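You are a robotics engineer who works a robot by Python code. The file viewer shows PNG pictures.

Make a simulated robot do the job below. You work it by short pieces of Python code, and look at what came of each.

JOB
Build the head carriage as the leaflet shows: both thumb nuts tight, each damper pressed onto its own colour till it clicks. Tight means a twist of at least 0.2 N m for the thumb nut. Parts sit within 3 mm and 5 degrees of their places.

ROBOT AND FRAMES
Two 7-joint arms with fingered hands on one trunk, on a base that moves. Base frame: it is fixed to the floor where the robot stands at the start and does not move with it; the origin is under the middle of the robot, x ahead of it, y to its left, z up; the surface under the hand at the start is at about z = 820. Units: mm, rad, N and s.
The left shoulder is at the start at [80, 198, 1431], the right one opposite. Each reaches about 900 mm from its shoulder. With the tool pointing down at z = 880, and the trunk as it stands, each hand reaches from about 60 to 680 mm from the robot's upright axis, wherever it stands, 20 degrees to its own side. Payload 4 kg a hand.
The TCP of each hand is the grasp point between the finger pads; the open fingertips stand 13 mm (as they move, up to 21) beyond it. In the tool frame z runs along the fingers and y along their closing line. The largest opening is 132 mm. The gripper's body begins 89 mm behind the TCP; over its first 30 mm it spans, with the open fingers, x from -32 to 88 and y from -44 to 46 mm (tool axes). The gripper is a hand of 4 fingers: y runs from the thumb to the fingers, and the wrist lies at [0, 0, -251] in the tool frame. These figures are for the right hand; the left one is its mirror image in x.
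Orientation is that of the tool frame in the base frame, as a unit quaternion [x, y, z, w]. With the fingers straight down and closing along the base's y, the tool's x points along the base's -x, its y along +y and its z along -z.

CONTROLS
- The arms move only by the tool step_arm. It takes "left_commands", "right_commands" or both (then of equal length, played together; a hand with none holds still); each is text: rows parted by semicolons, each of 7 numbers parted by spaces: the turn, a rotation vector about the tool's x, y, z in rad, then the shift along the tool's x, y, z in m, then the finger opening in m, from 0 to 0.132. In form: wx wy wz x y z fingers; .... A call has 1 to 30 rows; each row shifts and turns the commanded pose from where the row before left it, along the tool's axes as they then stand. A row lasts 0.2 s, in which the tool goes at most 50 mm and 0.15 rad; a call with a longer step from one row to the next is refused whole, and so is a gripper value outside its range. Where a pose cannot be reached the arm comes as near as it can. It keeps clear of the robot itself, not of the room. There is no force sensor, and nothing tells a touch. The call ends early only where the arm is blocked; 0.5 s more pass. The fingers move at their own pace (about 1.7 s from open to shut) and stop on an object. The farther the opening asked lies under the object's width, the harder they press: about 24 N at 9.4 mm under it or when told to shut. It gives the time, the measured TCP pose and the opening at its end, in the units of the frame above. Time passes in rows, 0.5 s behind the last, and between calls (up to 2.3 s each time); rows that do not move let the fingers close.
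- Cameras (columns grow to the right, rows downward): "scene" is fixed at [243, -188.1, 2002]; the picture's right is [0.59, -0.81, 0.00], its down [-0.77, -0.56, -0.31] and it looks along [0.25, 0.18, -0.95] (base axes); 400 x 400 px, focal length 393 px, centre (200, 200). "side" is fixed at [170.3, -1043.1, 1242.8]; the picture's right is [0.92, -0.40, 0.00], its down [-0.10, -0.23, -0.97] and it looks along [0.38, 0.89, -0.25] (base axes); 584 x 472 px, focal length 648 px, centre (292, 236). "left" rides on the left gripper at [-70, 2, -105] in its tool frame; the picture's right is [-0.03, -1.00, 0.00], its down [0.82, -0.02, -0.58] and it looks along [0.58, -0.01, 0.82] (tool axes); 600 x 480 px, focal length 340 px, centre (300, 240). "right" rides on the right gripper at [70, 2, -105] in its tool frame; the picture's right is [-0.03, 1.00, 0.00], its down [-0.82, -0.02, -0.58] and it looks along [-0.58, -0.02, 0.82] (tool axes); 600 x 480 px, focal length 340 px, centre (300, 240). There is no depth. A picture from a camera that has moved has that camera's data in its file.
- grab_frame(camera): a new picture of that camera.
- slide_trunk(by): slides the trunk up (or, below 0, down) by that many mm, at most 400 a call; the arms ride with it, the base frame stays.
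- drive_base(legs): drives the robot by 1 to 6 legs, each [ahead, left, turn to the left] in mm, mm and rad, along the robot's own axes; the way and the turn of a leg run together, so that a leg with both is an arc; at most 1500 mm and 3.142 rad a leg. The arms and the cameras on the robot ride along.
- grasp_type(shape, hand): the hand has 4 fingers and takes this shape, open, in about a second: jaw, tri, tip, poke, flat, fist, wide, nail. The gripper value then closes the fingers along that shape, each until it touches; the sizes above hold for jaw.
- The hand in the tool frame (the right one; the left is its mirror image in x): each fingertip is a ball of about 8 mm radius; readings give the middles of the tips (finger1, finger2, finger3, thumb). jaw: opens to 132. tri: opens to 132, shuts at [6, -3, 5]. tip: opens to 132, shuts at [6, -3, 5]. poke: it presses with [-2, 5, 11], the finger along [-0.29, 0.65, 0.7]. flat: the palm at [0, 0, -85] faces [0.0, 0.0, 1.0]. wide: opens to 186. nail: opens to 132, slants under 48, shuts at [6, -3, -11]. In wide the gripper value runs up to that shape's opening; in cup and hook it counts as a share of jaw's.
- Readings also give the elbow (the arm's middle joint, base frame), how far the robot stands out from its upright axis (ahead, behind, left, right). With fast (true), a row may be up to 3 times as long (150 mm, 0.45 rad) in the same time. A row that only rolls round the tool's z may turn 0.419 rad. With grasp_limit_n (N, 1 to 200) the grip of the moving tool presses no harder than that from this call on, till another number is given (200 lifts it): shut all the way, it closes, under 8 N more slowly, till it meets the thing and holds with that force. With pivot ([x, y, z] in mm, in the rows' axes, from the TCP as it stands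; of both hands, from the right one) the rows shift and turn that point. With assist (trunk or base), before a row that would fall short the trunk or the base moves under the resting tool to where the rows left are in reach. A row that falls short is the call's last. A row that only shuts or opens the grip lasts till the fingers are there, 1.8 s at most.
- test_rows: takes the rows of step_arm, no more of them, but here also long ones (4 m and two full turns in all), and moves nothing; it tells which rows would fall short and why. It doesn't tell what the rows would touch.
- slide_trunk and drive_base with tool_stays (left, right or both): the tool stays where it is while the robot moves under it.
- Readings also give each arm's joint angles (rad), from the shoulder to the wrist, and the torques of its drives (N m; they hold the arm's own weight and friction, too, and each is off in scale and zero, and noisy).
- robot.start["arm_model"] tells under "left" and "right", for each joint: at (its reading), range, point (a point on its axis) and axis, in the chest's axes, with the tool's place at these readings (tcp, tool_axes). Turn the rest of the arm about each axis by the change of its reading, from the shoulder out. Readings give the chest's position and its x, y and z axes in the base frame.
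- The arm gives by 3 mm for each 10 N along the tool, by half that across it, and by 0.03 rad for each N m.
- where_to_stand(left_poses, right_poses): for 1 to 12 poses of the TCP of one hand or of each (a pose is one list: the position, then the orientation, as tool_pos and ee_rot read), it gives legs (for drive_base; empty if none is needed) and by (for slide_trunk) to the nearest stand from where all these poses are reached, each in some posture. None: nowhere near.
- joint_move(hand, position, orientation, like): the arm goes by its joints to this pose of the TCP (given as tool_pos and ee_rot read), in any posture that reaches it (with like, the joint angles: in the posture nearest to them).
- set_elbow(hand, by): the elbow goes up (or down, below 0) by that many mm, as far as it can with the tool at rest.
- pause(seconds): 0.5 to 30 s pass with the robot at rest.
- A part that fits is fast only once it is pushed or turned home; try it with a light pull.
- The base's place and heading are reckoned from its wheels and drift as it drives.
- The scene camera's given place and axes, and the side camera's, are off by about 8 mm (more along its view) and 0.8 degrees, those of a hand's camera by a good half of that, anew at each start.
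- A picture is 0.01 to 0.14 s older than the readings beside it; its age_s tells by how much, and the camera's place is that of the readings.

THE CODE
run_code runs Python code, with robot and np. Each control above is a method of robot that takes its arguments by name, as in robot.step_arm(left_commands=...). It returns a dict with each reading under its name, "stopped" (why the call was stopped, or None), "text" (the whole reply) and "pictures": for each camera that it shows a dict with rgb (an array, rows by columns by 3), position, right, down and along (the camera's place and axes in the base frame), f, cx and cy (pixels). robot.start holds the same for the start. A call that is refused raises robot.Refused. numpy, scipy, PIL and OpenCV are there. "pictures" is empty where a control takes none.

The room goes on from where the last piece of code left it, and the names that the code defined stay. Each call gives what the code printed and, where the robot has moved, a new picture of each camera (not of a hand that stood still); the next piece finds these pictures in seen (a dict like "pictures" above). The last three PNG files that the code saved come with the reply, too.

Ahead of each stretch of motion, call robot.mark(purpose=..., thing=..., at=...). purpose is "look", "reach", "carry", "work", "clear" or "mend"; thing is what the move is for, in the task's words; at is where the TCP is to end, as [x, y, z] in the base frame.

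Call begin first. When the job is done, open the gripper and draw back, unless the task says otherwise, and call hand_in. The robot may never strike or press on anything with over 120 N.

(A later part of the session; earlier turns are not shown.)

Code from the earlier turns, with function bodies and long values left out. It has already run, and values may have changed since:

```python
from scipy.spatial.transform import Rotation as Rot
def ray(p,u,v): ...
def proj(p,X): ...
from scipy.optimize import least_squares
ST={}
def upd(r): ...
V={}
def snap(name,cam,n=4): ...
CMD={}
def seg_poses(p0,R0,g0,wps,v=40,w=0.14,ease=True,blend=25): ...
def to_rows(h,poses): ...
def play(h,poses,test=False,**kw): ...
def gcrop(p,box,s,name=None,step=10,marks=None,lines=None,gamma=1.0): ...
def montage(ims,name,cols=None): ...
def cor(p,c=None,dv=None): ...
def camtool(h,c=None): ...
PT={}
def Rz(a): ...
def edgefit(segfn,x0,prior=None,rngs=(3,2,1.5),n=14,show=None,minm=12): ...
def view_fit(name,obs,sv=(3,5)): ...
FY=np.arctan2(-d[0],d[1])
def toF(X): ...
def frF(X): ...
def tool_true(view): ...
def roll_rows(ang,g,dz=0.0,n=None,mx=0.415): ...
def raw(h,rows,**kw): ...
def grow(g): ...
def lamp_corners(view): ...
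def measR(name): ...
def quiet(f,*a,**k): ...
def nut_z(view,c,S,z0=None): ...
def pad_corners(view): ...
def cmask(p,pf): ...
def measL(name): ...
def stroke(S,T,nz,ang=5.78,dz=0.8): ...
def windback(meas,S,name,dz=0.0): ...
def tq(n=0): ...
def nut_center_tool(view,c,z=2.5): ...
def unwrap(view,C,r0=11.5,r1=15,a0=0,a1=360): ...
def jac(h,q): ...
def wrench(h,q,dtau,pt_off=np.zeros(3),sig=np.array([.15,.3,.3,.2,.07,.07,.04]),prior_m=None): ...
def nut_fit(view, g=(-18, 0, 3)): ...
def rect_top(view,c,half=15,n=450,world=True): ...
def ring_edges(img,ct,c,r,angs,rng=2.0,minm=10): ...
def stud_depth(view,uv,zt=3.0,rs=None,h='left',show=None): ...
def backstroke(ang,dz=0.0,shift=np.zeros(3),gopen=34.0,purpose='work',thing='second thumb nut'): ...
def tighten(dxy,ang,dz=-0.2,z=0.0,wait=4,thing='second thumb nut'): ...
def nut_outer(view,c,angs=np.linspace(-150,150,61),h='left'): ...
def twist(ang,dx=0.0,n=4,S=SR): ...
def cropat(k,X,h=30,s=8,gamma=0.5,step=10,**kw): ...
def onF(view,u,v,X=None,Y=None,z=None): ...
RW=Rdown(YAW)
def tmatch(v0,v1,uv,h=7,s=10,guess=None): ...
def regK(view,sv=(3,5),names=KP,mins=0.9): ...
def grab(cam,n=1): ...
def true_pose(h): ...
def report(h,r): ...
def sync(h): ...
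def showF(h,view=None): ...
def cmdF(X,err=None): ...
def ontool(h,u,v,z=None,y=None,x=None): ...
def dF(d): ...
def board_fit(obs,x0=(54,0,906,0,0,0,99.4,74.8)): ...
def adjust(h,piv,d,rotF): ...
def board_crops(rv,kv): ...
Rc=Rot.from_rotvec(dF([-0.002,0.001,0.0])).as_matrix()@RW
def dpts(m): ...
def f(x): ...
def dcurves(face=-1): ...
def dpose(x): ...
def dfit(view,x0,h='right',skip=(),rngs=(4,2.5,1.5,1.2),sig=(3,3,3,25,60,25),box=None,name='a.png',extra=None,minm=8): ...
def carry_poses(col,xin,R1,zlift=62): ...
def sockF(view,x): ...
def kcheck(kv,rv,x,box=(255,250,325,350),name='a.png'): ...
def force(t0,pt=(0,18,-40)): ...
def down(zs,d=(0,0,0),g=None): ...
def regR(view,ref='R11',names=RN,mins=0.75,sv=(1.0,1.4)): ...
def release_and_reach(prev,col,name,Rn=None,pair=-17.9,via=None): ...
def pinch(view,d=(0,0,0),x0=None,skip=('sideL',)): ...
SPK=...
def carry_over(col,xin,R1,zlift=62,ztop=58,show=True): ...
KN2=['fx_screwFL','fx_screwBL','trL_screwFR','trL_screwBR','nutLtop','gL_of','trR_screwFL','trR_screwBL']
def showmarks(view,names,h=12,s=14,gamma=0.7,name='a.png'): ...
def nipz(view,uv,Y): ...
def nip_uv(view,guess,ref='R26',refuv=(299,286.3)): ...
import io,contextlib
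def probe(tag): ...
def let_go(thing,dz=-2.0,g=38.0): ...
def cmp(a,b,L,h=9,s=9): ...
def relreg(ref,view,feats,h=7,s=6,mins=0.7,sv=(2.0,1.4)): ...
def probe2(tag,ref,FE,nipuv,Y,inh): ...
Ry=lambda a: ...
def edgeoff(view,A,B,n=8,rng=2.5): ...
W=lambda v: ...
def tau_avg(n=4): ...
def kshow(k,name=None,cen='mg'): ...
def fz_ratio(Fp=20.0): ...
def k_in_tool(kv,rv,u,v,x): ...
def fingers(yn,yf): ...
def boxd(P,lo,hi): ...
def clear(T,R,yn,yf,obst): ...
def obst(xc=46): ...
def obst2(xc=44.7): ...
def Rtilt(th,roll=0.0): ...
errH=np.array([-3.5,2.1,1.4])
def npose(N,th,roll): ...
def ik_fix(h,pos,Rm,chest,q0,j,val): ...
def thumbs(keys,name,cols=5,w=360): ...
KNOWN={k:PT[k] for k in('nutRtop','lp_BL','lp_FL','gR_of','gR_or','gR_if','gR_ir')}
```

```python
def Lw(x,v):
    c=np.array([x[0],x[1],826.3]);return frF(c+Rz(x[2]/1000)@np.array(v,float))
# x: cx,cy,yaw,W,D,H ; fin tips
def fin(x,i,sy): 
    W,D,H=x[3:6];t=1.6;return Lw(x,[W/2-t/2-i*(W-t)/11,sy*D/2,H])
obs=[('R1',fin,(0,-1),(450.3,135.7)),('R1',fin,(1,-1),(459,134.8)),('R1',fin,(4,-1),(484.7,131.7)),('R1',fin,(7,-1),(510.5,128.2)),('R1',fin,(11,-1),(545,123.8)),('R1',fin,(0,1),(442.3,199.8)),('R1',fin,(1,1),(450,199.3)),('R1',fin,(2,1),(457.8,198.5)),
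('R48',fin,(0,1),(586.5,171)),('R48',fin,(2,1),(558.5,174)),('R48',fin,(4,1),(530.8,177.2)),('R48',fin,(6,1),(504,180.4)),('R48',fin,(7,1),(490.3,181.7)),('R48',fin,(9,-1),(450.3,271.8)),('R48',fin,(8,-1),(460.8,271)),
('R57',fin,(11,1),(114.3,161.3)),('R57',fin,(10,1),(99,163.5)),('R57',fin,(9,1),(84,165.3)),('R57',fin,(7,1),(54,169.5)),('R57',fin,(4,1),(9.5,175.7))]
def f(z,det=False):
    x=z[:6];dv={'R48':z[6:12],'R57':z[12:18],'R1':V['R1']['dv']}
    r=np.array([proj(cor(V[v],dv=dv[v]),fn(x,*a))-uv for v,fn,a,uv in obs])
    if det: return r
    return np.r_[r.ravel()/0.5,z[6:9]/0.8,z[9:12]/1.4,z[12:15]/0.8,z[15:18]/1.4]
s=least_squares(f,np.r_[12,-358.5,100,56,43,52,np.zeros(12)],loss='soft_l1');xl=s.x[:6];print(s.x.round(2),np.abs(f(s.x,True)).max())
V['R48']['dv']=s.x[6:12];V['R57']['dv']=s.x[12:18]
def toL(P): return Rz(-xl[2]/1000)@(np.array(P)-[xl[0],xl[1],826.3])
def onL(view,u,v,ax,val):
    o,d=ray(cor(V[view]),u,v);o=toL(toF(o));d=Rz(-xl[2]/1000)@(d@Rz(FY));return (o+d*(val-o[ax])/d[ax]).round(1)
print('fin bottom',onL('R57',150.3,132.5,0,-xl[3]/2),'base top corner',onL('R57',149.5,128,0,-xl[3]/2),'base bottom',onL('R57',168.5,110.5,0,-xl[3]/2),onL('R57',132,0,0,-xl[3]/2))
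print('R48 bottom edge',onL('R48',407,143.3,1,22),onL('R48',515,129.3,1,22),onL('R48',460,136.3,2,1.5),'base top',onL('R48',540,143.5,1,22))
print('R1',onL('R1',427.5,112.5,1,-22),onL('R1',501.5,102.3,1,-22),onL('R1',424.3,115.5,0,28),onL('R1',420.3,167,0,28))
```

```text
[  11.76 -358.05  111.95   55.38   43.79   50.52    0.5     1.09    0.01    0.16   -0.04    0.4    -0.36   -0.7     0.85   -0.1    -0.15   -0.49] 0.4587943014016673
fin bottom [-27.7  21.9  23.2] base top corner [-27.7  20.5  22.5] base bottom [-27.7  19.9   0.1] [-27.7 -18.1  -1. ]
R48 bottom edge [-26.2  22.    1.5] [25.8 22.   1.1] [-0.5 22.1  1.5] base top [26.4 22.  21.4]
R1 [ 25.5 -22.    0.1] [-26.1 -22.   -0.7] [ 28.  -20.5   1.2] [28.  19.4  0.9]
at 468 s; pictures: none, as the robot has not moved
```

```python
p,R,g=CMD['right']
Rl=Rz(xl[2]/1000)@Rc
errT=np.array([-3.8,1.6,1.2])
tt=frF([xl[0]+0.3,xl[1],870.7]);tg=tt-dF(errT)
ps=seg_poses(p,R,g,[(p+[0,0,20],R,35.0,12),(p+[0,0,36]+dF([0,-20,0]),Rtilt(16,-0.01),38.0,24),(p+dF([4,-150,36]),Rz(0.04)@Rc,66.0,40),(tg+[0,0,56]+dF([0,25,0]),Rl,76.0,40),(tg+[0,0,26],Rl,76.0,18),(tg,Rl,74.0,10)],40,0.13)
print(len(ps))
for q in ps:
    T=q[0]+dF(errH);print(toF(T).round(0),round(q[2]),clear(T,q[1],q[2]/2+8,q[2]/2+8,obst2(43)))
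t=robot.test_rows(right_commands=';'.join(to_rows('right',ps)))['text'];print(t)
```

```text
18
[  0.  15. 935.] 35 {'thumb/mg_body': 3.0, 'thumb/mg_top': 4.8, 'f1/mg_body': 2.2, 'f1/mg_top': 4.0}
[  0.  14. 946.] 35 {}
[  0.   5. 958.] 36 {}
[  1. -21. 966.] 41 {}
[  2. -58. 967.] 50 {}
[  3. -96. 967.] 58 {}
[   4. -135.  965.] 66 {}
[   6. -172.  959.] 68 {}
[   7. -210.  952.] 70 {}
[   9. -247.  944.] 72 {}
[  10. -285.  937.] 74 {}
[  12. -319.  928.] 75 {}
[  12. -340.  917.] 76 {}
[  12. -351.  904.] 76 {}
[  12. -357.  893.] 76 {}
[  12. -358.  883.] 75 {}
[  12. -358.  874.] 74 {}
[  12. -358.  871.] 74 {}
every row is in reach
right fingertips at the last pose, as now bent (base frame): [[589.0, -306.0, 866.0], [590.0, -270.0, 866.0], [639.0, -270.0, 866.0], [641.0, -307.0, 866.0]]
at 468 s; pictures: scene, side
```

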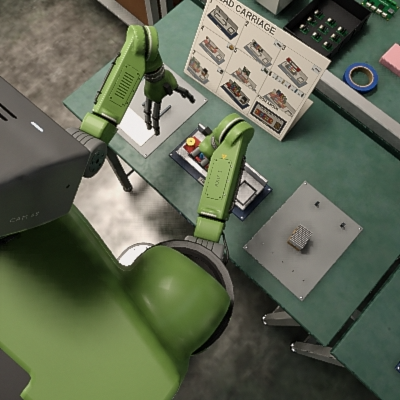

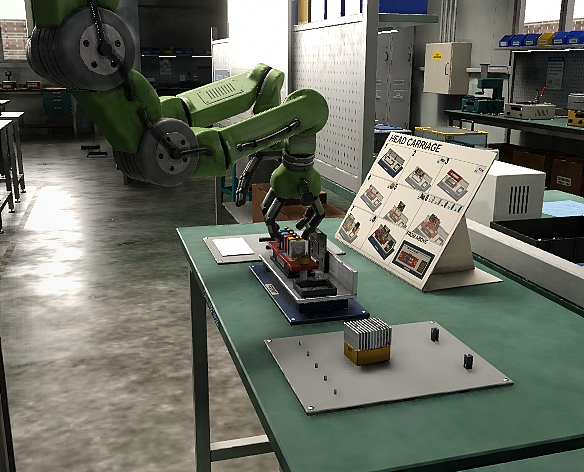

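```python
robot.mark(purpose='reach',thing='UV lamp',at=[float(x) for x in tt])
play('right',ps)
snap('R76','right');snap('K54','left');showF('right','R76');print(ST['right_fingertips'])
tb=np.array(ST['right_joint torques'])
cr=cor(V['R76'])
Ls=[proj(cr,np.array([fin(xl,i,-1),fin(xl,i,1)])) for i in range(12)]+[proj(cr,np.array([Lw(xl,[a,-22,z]) for a in(-26,26)])) for z in(1.5,21.5)]
gcrop(V['R76'],(170,80,430,320),4.5,'a.png',gamma=0.8,lines=Ls)
kshow('K54','b.png')
```

```text
right t 471.9 F [  13.5 -358.9  871. ] errF [-2.4  0.7  1.5] roterr(mrad) [ 3.4  3.2 -6.6] grip 73.9 stopped None
   q [0.344, -0.112, 0.529, 1.255, 2.447, 2.063, -1.028] tau [-0.27, 10.11, 16.81, 6.63, 0.12, 0.01, 0.0] elbow [326.3, -183.1, 1127.1] chest [171.2, 40.8, 1432.7]
right TCP F [  12.2  -359.    869.58] errF [-3.66  0.65  0.08] rot vs RW (F axes, mrad) [  1.    4.3 105.7]
[[18.3, 45.2, 5.4], [-18.2, 44.6, 4.6], [-17.1, -44.4, 4.7], [18.8, -45.1, 5.1]]
at 472 s; pictures: scene, right, side, a.png, b.png
```

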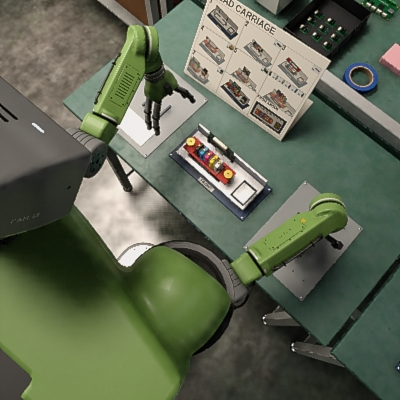

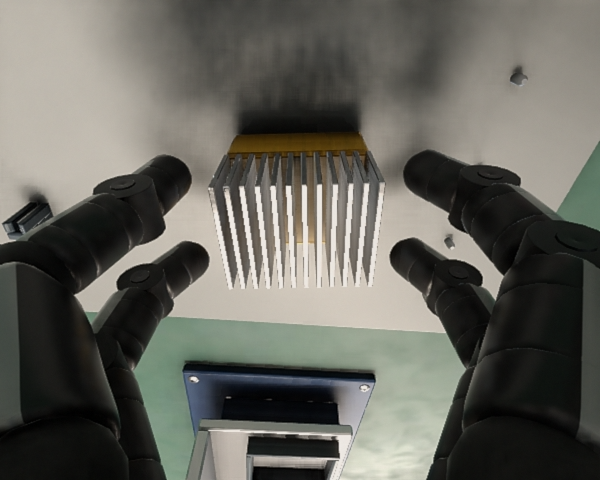

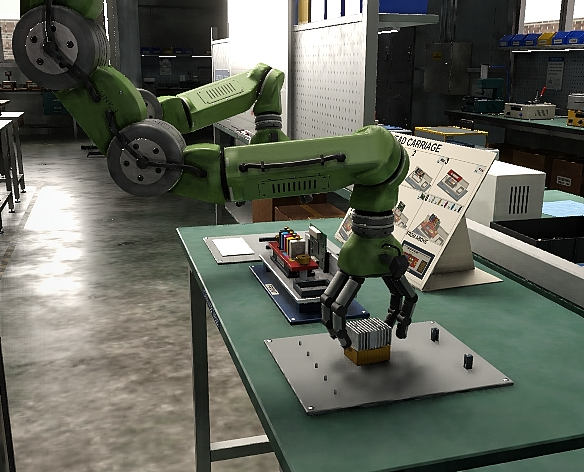

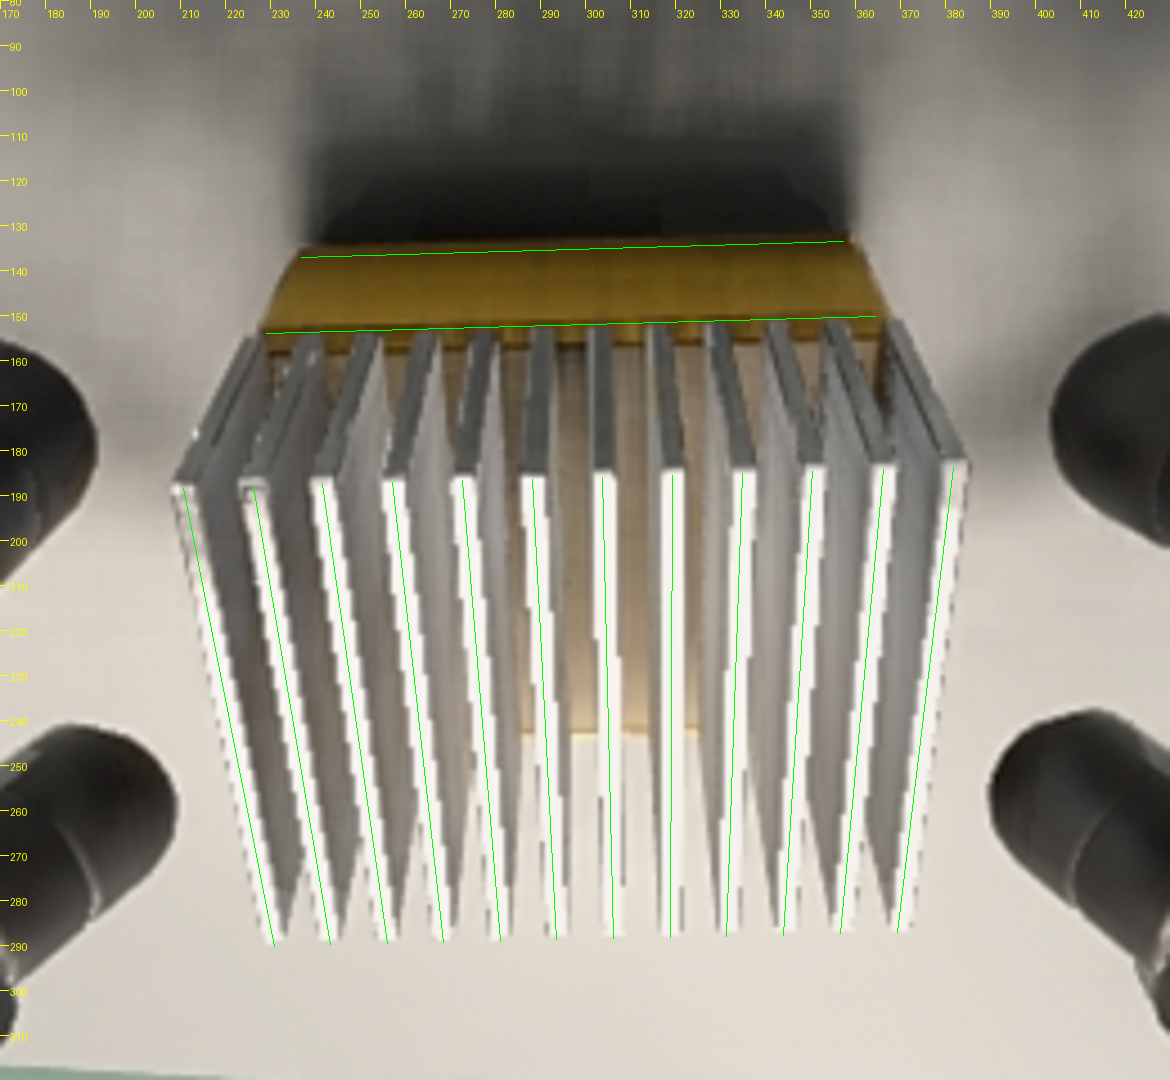

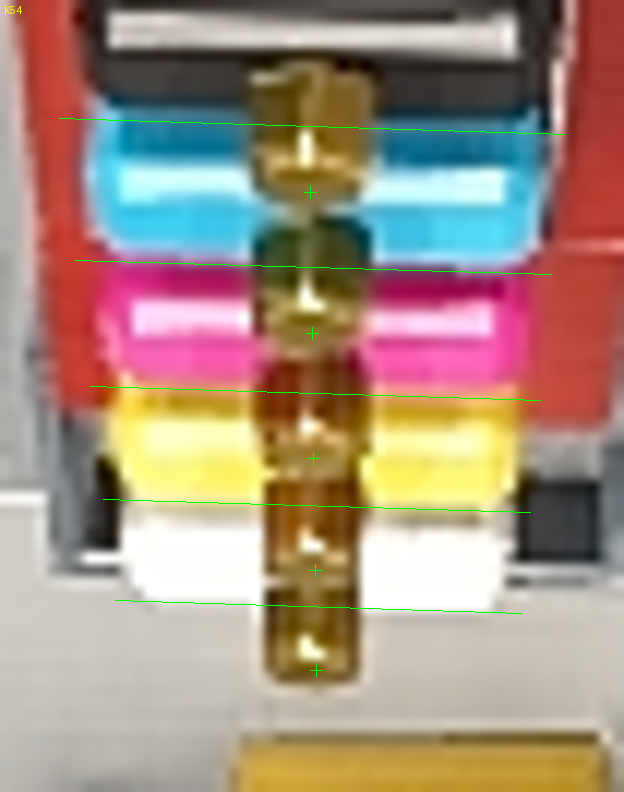

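```python
LW,LD,LH=55.5,43.8,50.6;FT=1.7
def lpose(x): return np.array(x[:3]),Rot.from_rotvec(np.array(x[3:6])/1000).as_matrix()@RW.T@Rz(FY)   # lamp axes = F axes when the tool is at RW
def lsegs(x,cam):
    o,R=lpose(x);W=lambda v:o+R@np.array(v,float);S=[]
    for i in range(12):
        c=LW/2-FT/2-i*(LW-FT)/11
        if i in(0,1,2,3,8,9,10,11):
            for s in(1,-1):
                if (i in(0,11)) and s*c>0: continue
                S.append((cam,W([c+s*FT/2,-LD/2+3,LH]),W([c+s*FT/2,LD/2-12,LH]),0))
        if 2<=i<=10: S.append((cam,W([c-0.35,-LD/2,LH]),W([c+0.35,-LD/2,LH]),0))
    S.append((cam,W([-24,-22,1.5]),W([24,-22,1.5]),0))
    S.append((cam,W([-7,20.5,23]),W([4,20.5,23]),0))
    S.append((cam,W([LW/2,-LD/2,26]),W([LW/2,-LD/2,48]),0));S.append((cam,W([-LW/2,-LD/2,26]),W([-LW/2,-LD/2,48]),0))
    return S
def lfit(view,x0,name='a.png',sig=(2,2,2,15,15,30)):
    cam=dict(camtool('right'));cam['rgb']=(255*(V[view]['rgb']/255.)**0.7).astype(np.uint8)
    x=edgefit(lambda x:lsegs(x,cam),x0,prior=lambda x:(x-np.array(x0))/np.array(sig),rngs=(2.2,1.8,1.5),minm=6)
    print(view,'lamp bottom centre',x[:3].round(2),'rot',x[3:].round(1))
    if name: gcrop(V[view],(190,110,410,310),5.5,name,gamma=0.7,lines=[proj(cam,np.array([A,B])) for _,A,B,_ in lsegs(x,cam)])
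    return x
T,R=tool_true('R76');o=R.T@(frF([xl[0],xl[1],826.3])-T);print(o,1000*Rot.from_matrix(R.T@Rz(FY+xl[2]/1000)@(RW.T@Rz(FY)).T).as_rotvec())
xL0=lfit('R76',[o[0]+0.5,o[1],o[2]+0.3,-4,1,-6])
```

```text
[-0.93  0.16 43.28] [ 4.24  1.29 -6.29]
edge res [-0.1, 0.3, -0.1, 0.2, 0.0, 0.5, 0.0, 0.1, -0.4, 0.1, -0.4, 0.3, 0.4, -0.1, 0.1, -0.4, -0.0, -0.0, 0.5, -0.1, -0.0, 0.2, -0.0, 0.3, -0.1, -0.5, 0.3]
R76 lamp bottom centre [ 0.04  0.45 43.13] rot [ 0.2  9.5 -7.1]
at 472 s; pictures: a.png
```

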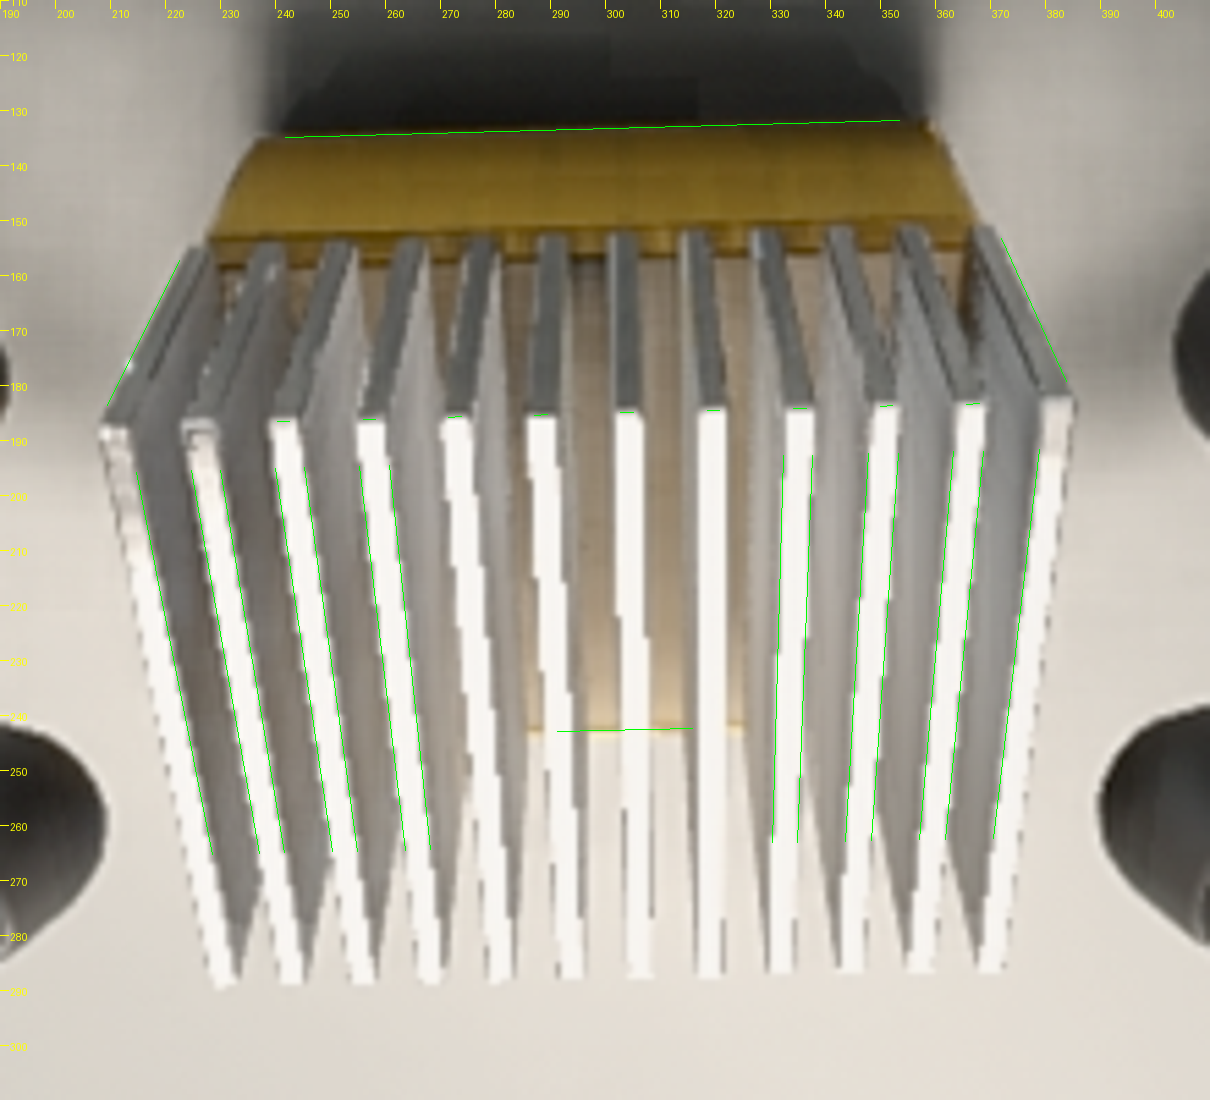

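```python
p,R,g=CMD['right']
play('right',[(p,R,46.0),(p,R,46.0),(p,R,46.0)])
r=upd(robot.pause(seconds=0.8));report('right',r)
snap('R77','right');print(ST['right_fingertips']);force(tb)
xL=lfit('R77',xL0+[0,0,-0.5,0,0,0])
```

```text
right t 473.6 F [  11.9 -358.4  869.8] errF [-3.9  1.2  0.3] roterr(mrad) [ 4.8  1.8 -6.6] grip 51.4 stopped None
   q [0.342, -0.113, 0.529, 1.258, 2.449, 2.061, -1.025] tau [-1.13, 10.79, 17.06, 7.12, 0.2, 0.18, -0.13] elbow [322.4, -183.1, 1125.9] chest [171.3, 40.7, 1432.7]
right t 474.4 F [  11.9 -358.4  869.8] errF [-3.9  1.2  0.3] roterr(mrad) [ 4.8  1.8 -6.6] grip 51.4 stopped None
   q [0.342, -0.113, 0.529, 1.258, 2.447, 2.061, -1.026] tau [-0.24, 10.46, 16.65, 6.7, 0.2, 0.17, -0.07] elbow [322.4, -183.1, 1125.9] chest [171.3, 40.7, 1432.7]
[[18.2, 32.4, 4.7], [-18.4, 33.7, 5.9], [-17.5, -32.8, 4.6], [18.9, -32.9, 5.1]]
force on the world (F axes) [-0.5  0.   1. ] moments [0.09 0.03 0.05]
edge res [-0.1, 0.0, -0.0, 0.2, 0.0, 0.2, -0.1, 0.1, -0.5, -0.1, -0.3, 0.6, 0.3, -0.0, 0.0, -0.5, -0.1, -0.0, 0.2, 0.0, -0.0, 0.1, -0.1, 0.2, -0.2, -0.3, 0.3]
R77 lamp bottom centre [ 0.24  0.26 42.83] rot [ 1.1  9.7 -8. ]
at 474 s; pictures: scene, right, side, a.png
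```

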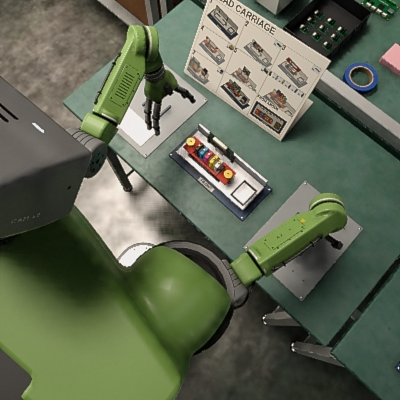

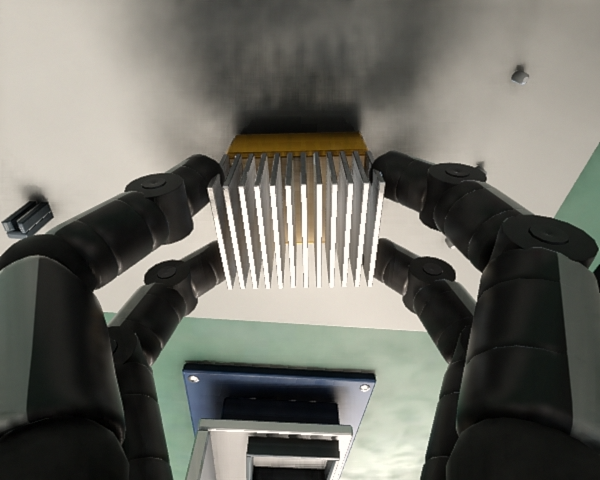

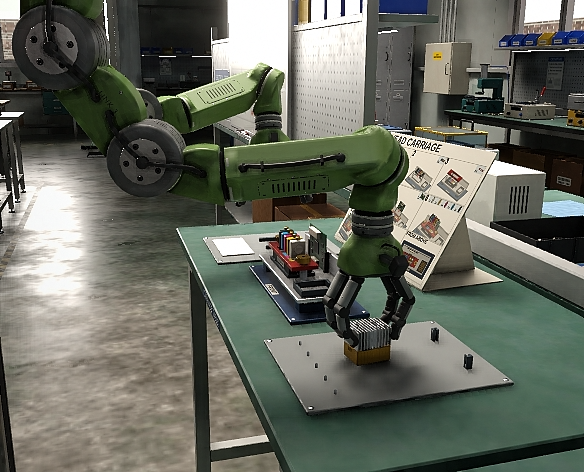

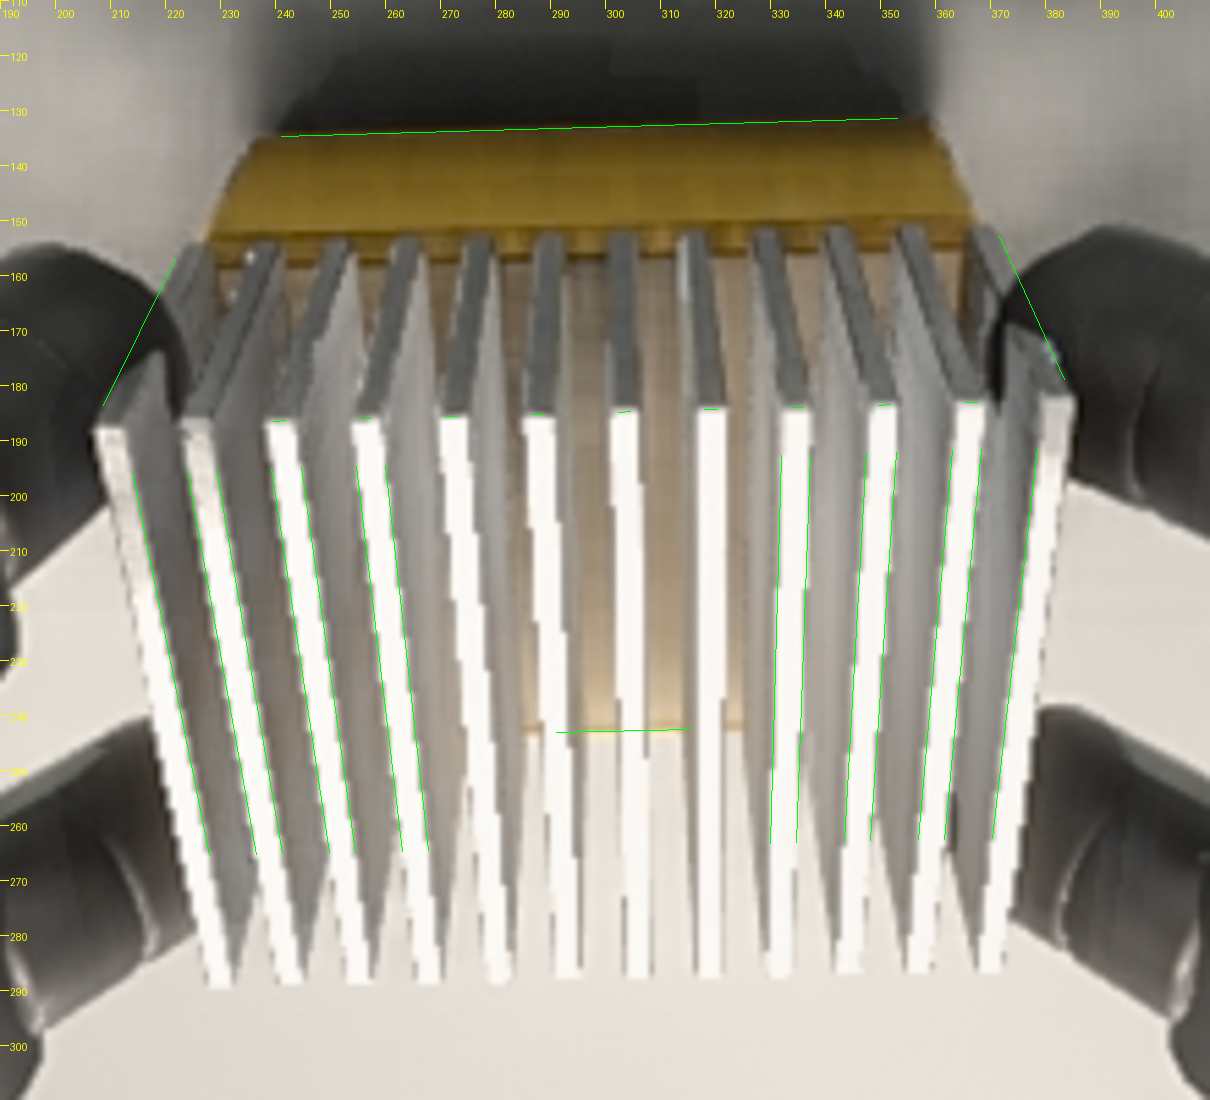

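```python
PK=np.array([0.4,-146.1,856.6])
p,R,g=CMD['right'];errP=np.array([-3.7,1.8,0.6])
xin=np.array([0.1,0.26,43.0])
R1=Rot.from_rotvec(dF([3.0,1.5,-7.0])/1000).as_matrix()@Rc
hov=frF(PK+[0,0,18.5]-errP)-R1@xin
ps=seg_poses(p,R,g,[(p+[0,0,16],R,g,10),(p+[0,0,48]+dF([-2,35,0]),R,g,26),(hov+dF([0,-60,16]),R1,g,36),(hov+dF([0,0,14]),R1,g,22),(hov,R1,g,8)],36,0.1)
for q in ps: print('lamp bottom',(toF(q[0]+q[1]@xin)+errP).round(1))
robot.mark(purpose='carry',thing='UV lamp',at=[float(x) for x in frF(PK+[0,0,43])])
play('right',ps)
snap('R78','right');snap('K55','left');showF('right','R78');print(ST['right_fingertips'])
xL1=lfit('R78',xL,name=None)
def pk_lines():
    a,b=28.55,22.6;L=[]
    for (a_,b_,z) in((a,b,866),(32.25,26.1,869.6)):
        L.append(np.array([frF([PK[0]+s*a_,PK[1]+t*b_,z]) for s,t in((1,1),(1,-1),(-1,-1),(-1,1),(1,1))]))
    return L
cr=cor(V['R78'])
gcrop(V['R78'],(170,60,430,330),4.5,'a.png',gamma=0.6,lines=[proj(cr,L) for L in pk_lines()],marks=proj(cr,np.array([PT[k] for k in('nutRtop','nip_wh','nip_ye','nip_mg','nip_cy','nip_bk')])))
with contextlib.redirect_stdout(io.StringIO()): regK('K55',(3,5),names=KN2)
gcrop(V['K55'],(240,300,340,380),10,'b.png',gamma=0.7,lines=[proj(cor(V['K55']),L) for L in pk_lines()])
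```

```text
lamp bottom [  11.9 -358.1  830.3]
lamp bottom [  11.8 -356.7  839.8]
lamp bottom [  11.2 -346.3  853.6]
lamp bottom [  10.  -326.3  869.1]
lamp bottom [   7.8 -297.6  878.4]
lamp bottom [   5.  -263.2  883.3]
lamp bottom [   2.3 -228.8  887.9]
lamp bottom [   0.6 -199.7  890.4]
lamp bottom [   0.4 -177.2  890.1]
lamp bottom [   0.4 -157.   889. ]
lamp bottom [   0.4 -146.9  884.6]
lamp bottom [   0.4 -146.1  877.7]
lamp bottom [   0.4 -146.1  875.1]
right t 477.5 F [   1.3 -147.   918.8] errF [-3.1  0.8  1.3] roterr(mrad) [ 3.  -1.2  3.4] grip 51.6 stopped None
   q [-0.208, -0.126, 0.574, 1.37, 2.311, 2.292, -0.506] tau [0.51, 11.23, 18.4, 7.36, 0.06, 0.13, -0.07] elbow [329.2, -137.8, 1130.7] chest [172.2, 42.3, 1431.9]
right TCP F [   1.58 -146.58  916.57] errF [-2.88  1.26 -0.93] rot vs RW (F axes, mrad) [ 2.6  3.4 -3.3]
[[18.2, 32.4, 4.7], [-17.8, 33.3, 4.8], [-17.5, -32.8, 4.6], [18.9, -32.9, 5.1]]
edge res [-0.2, 0.3, -0.2, 0.3, -0.1, -0.2, 0.3, -0.1, 0.1, -0.0, 0.0, 0.6, -0.1, 0.1, -0.1, -0.5, 0.0, -0.2, 0.1, 0.0, -0.2, 0.6, 0.1, 0.2, -0.6, -0.3, 0.3]
R78 lamp bottom centre [-0.06  0.2  43.  ] rot [ 1.1  6.8 -7.3]
at 477 s; pictures: scene, right, side, a.png, b.png
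```

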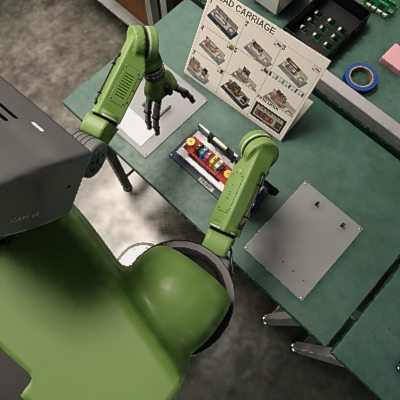

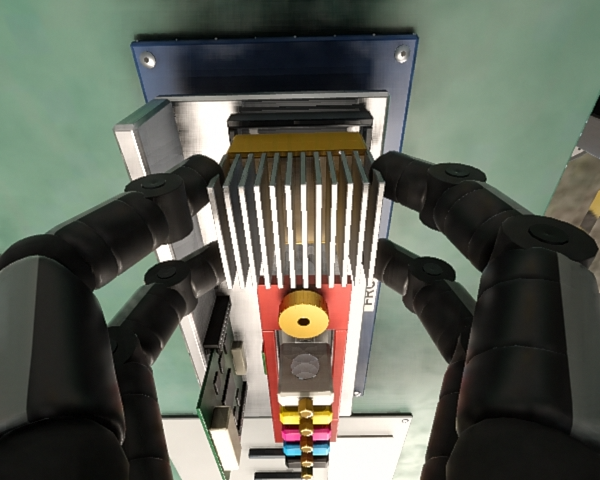

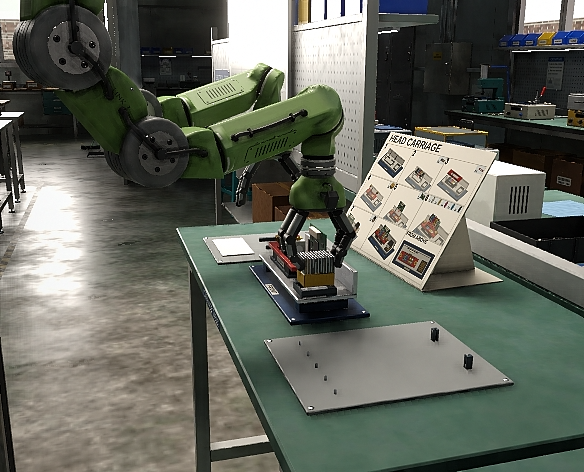

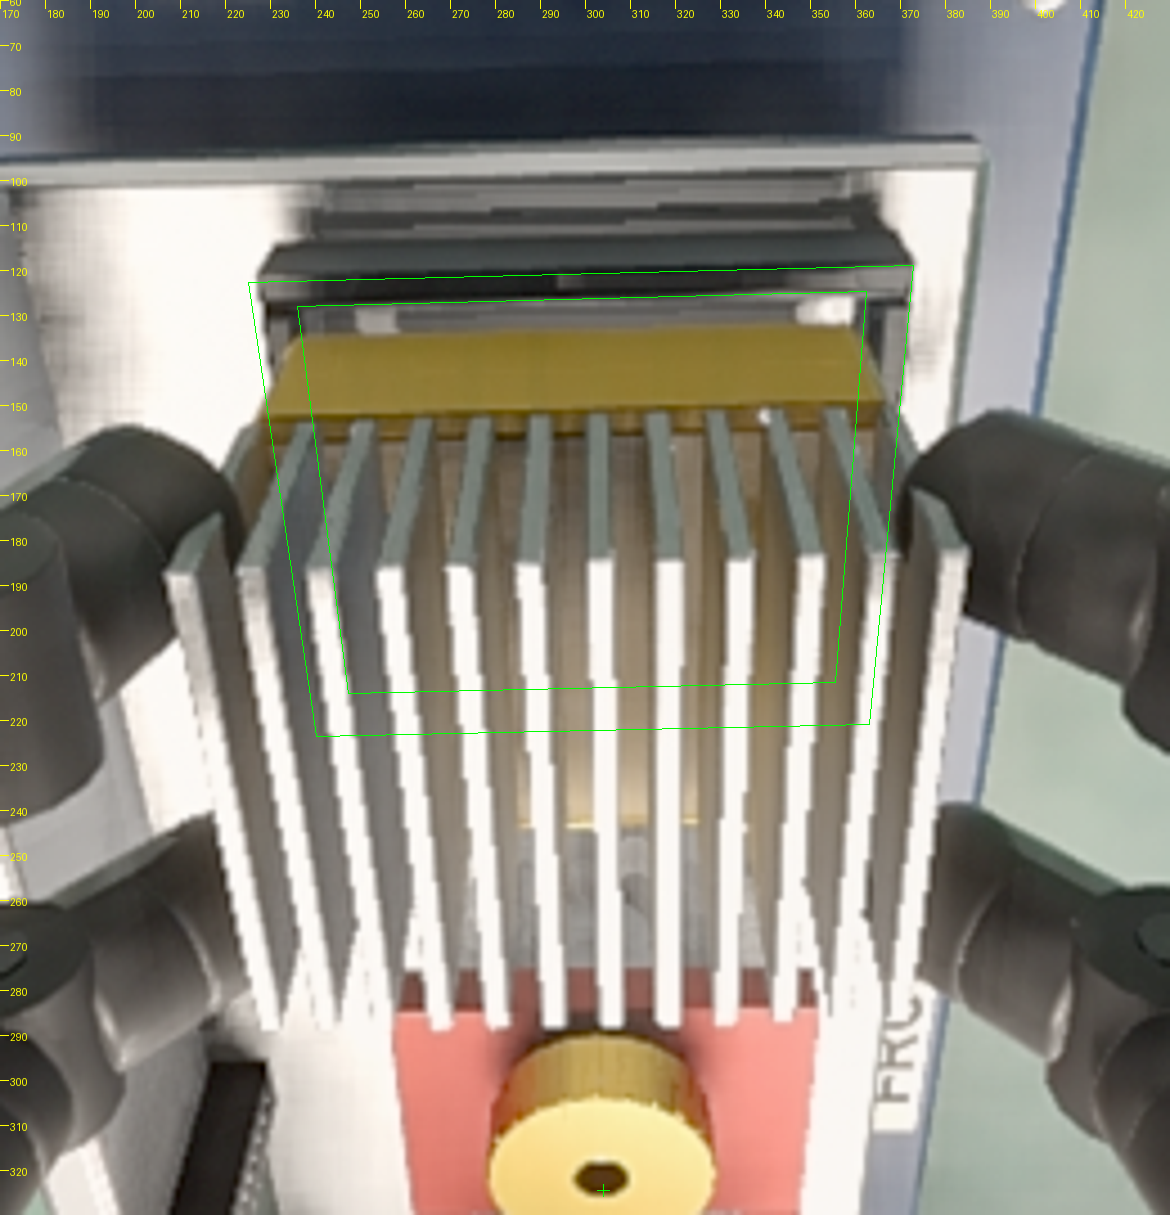

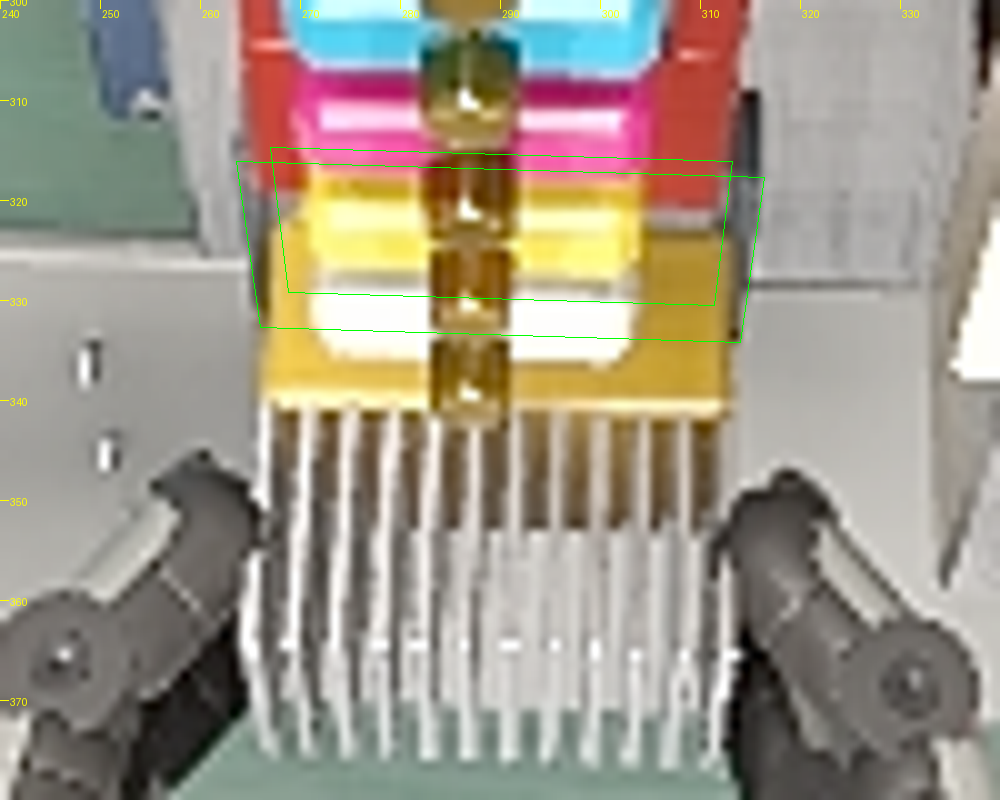

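```python
cr=cor(V['R78'])
ims=[]
for k in('fx_screwBR','fx_screwFR','nutRtop','fx_screwFL','nip_wh','trL_screwFR'):
    c=proj(cr,PT[k]);u,v=int(c[0]),int(c[1]);im=gcrop(V['R78'],(u-14,v-14,u+14,v+14),16,step=5,marks=[c],gamma=0.7);ims.append(im)
montage(ims,'a.png',3)
montage([gcrop(V['R78'],b,16,step=5,gamma=0.6) for b in((218,104,268,144),(335,102,385,142))],'b.png')
```

```text
at 477 s; pictures: a.png, b.png
```

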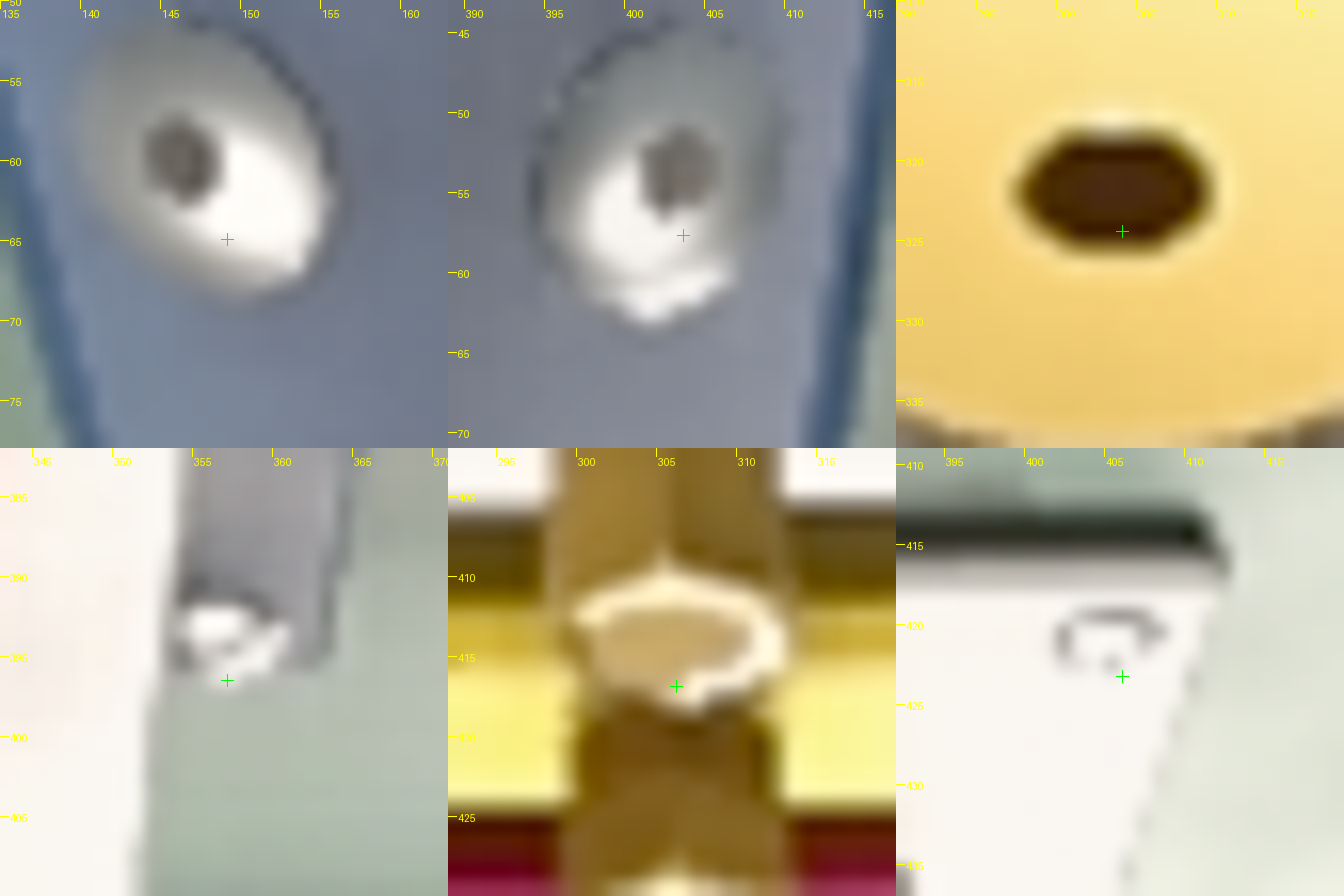

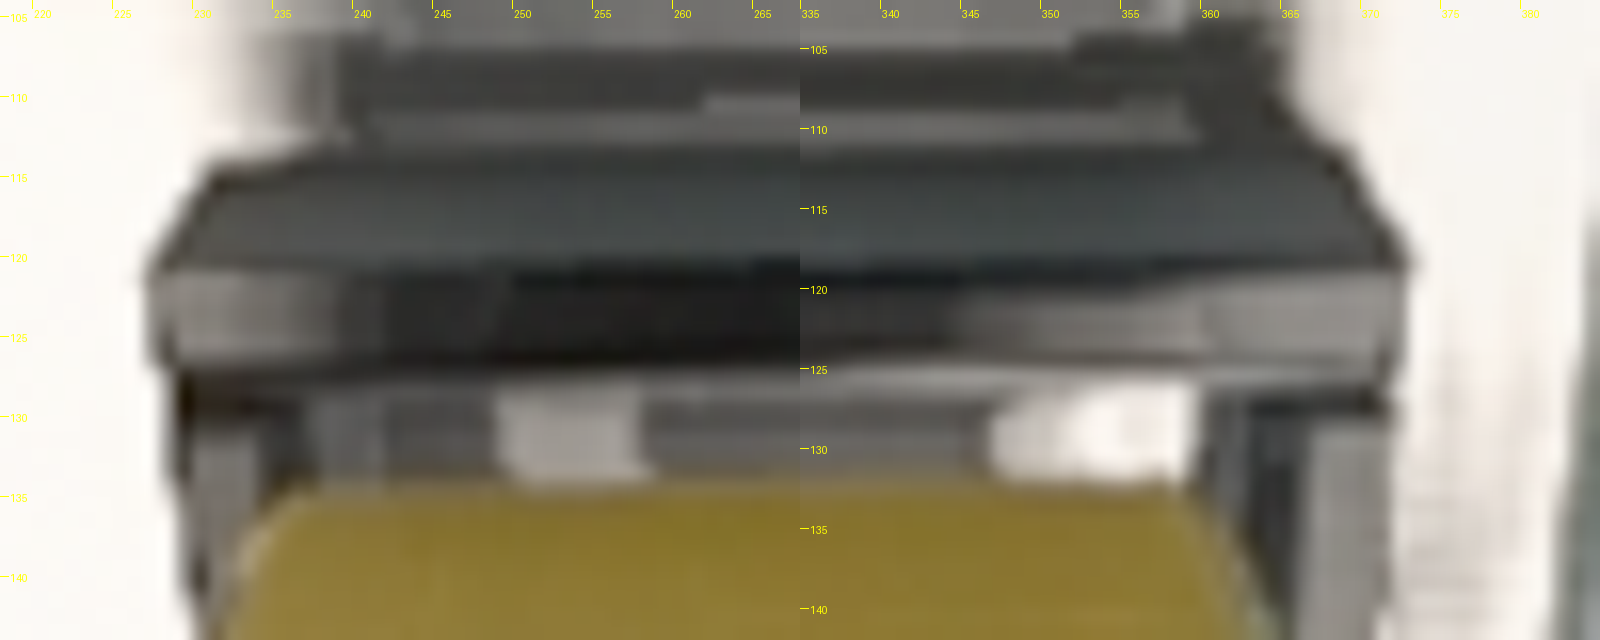

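```python
V['R78']['dv']=view_fit('R78',{'nutRtop':(303.5,321.9),'nip_wh':(306.2,413.8),'fx_screwFL':(357.3,394.2),'trL_screwFR':(405.3,421.5)},sv=(1.5,1.4))
T,R=showF('right','R78')
for nm,uv,z in [('top BR',(227.2,121.0),869.6),('top FR',(373.3,118.3),869.6),('bot BR',(231,114.2),856.6),('bot FR',(369,111),856.6),('inner edge',(250,128.3),867.5),('inner edge',(350,126.3),867.5),('floor rear',(242,131),856.6),('floor front',(359.7,129),856.6),('screwBR',(146.4,60),829),('screwFR',(403.4,53.7),829)]:
    print(nm,onF('R78',*uv,z=z).round(2))
o,Rr=lpose(xL1)
for v in([0,0,0],[28,-22,0],[-28,-22,0],[28,22,0],[-28,22,0]): print(v,toF(T+R@(o+Rr@np.array(v))).round(2))
print('lamp rot F',1000*Rot.from_matrix(Rz(-FY)@R@Rr).as_rotvec())
```

```text
R78 dv [-0.12  0.22  1.31  1.09  0.17 -0.13] res [ 0.3 -0.1 -0.2 -0.1 -0.4  0.6  0.4  0. ]
right TCP F [   1.42 -146.27  917.96] errF [-3.05  1.57  0.46] rot vs RW (F axes, mrad) [ 3.6  3.7 -3.5]
top BR [  31.81 -172.23  869.6 ]
top FR [ -32.39 -171.73  869.6 ]
bot BR [  32.37 -171.68  856.6 ]
bot FR [ -32.69 -171.45  856.6 ]
inner edge [  22.45 -168.15  867.5 ]
inner edge [ -22.67 -167.87  867.5 ]
floor rear [  28.16 -163.64  856.6 ]
floor front [ -28.95 -163.13  856.6 ]
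screwBR [  76.97 -192.1   829.  ]
screwFR [ -52.64 -191.56  829.  ]
[0, 0, 0] [   1.06 -146.06  874.96]
[28, -22, 0] [  29.14 -167.95  874.96]
[-28, -22, 0] [ -26.86 -168.17  875.11]
[28, 22, 0] [  28.97 -123.95  874.82]
[-28, 22, 0] [ -27.03 -124.17  874.97]
lamp rot F [-3.18  2.67  3.84]
at 477 s; pictures: none, as the robot has not moved
```

```python
p,Rq,g=CMD['right'];tb=np.array(ST['right_joint torques'])
p1,R1=adjust('right',R@o,[-1.35,0.55,-3.8],[1,-1.5,-9])
play('right',seg_poses(p,Rq,g,[(p1,R1,g,2.5)],2.5,0.1))
snap('R79','right');force(tb)
FE10=[(303.5,321.9,901.8),(306.2,412,930.2),(357.3,394.2,828.8),(405.3,421.5,826.3),(146.4,60,829),(403.4,53.7,829),(229,119,868),(371,116,868),(116,127,898),(386,93,856),(133,41,826),(417,35,826)]
relreg('R78','R79',FE10,h=6);T,R=showF('right','R79')
xL2=lfit('R79',xL1,name=None);o,Rr=lpose(xL2)
print('lamp bottom',toF(T+R@o).round(2),'target (-0.3,-145.5)','rot',1000*Rot.from_matrix(Rz(-FY)@R@Rr).as_rotvec().round(4))
montage([gcrop(V['R79'],b,16,step=5,gamma=0.6) for b in((218,104,268,144),(335,102,385,142))],'b.png')
```

```text
right t 478.5 F [  -0.7 -147.   914.6] errF [-3.7  0.4  0.9] roterr(mrad) [0.9 1.9 3.9] grip 51.6 stopped None
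   q [-0.211, -0.127, 0.567, 1.374, 2.316, 2.281, -0.487] tau [-1.22, 10.72, 17.96, 6.89, 0.17, 0.05, -0.09] elbow [328.7, -138.3, 1132.0] chest [172.2, 42.2, 1431.9]
force on the world (F axes) [ 0.2  3.4 -2.8] moments [-0.58 -0.23  0.04]
['tmp0', 'tmp1', 'tmp2', 'tmp3', 'tmp4', 'tmp5', 'tmp6', 'tmp7', 'tmp8', 'tmp9', 'tmp10', 'tmp11']
R79 dv [-0.25 -0.85 -0.12 -0.84  0.17 -1.61] res [ 0.2  0.  -0.2 -0.1  0.  -0.1 -0.3 -0.1 -0.1  0.1  0.1  0.2  0.1  0.4 -0.2 -0.5 -0.2 -0.1  0.1  0.2  0.  -0.2  0.3  0.1]
right TCP F [  -0.22 -146.15  915.16] errF [-3.27  1.19  1.46] rot vs RW (F axes, mrad) [  4.1   5.4 -11.9]
edge res [-0.2, 0.3, -0.2, 0.2, -0.1, 0.2, 0.3, -0.1, 0.1, -0.1, -0.2, 0.4, 0.0, 0.1, -0.0, -0.5, -0.0, -0.3, 0.1, 0.1, -0.2, 0.4, 0.0, 0.3, -0.7, -0.2, 0.4]
R79 lamp bottom centre [-0.01  0.25 43.02] rot [ 0.2  7.5 -7.4]
lamp bottom [  -0.69 -145.96  872.14] target (-0.3,-145.5) rot [-3.4  5.3 -4.5]
at 478 s; pictures: scene, side, b.png
```

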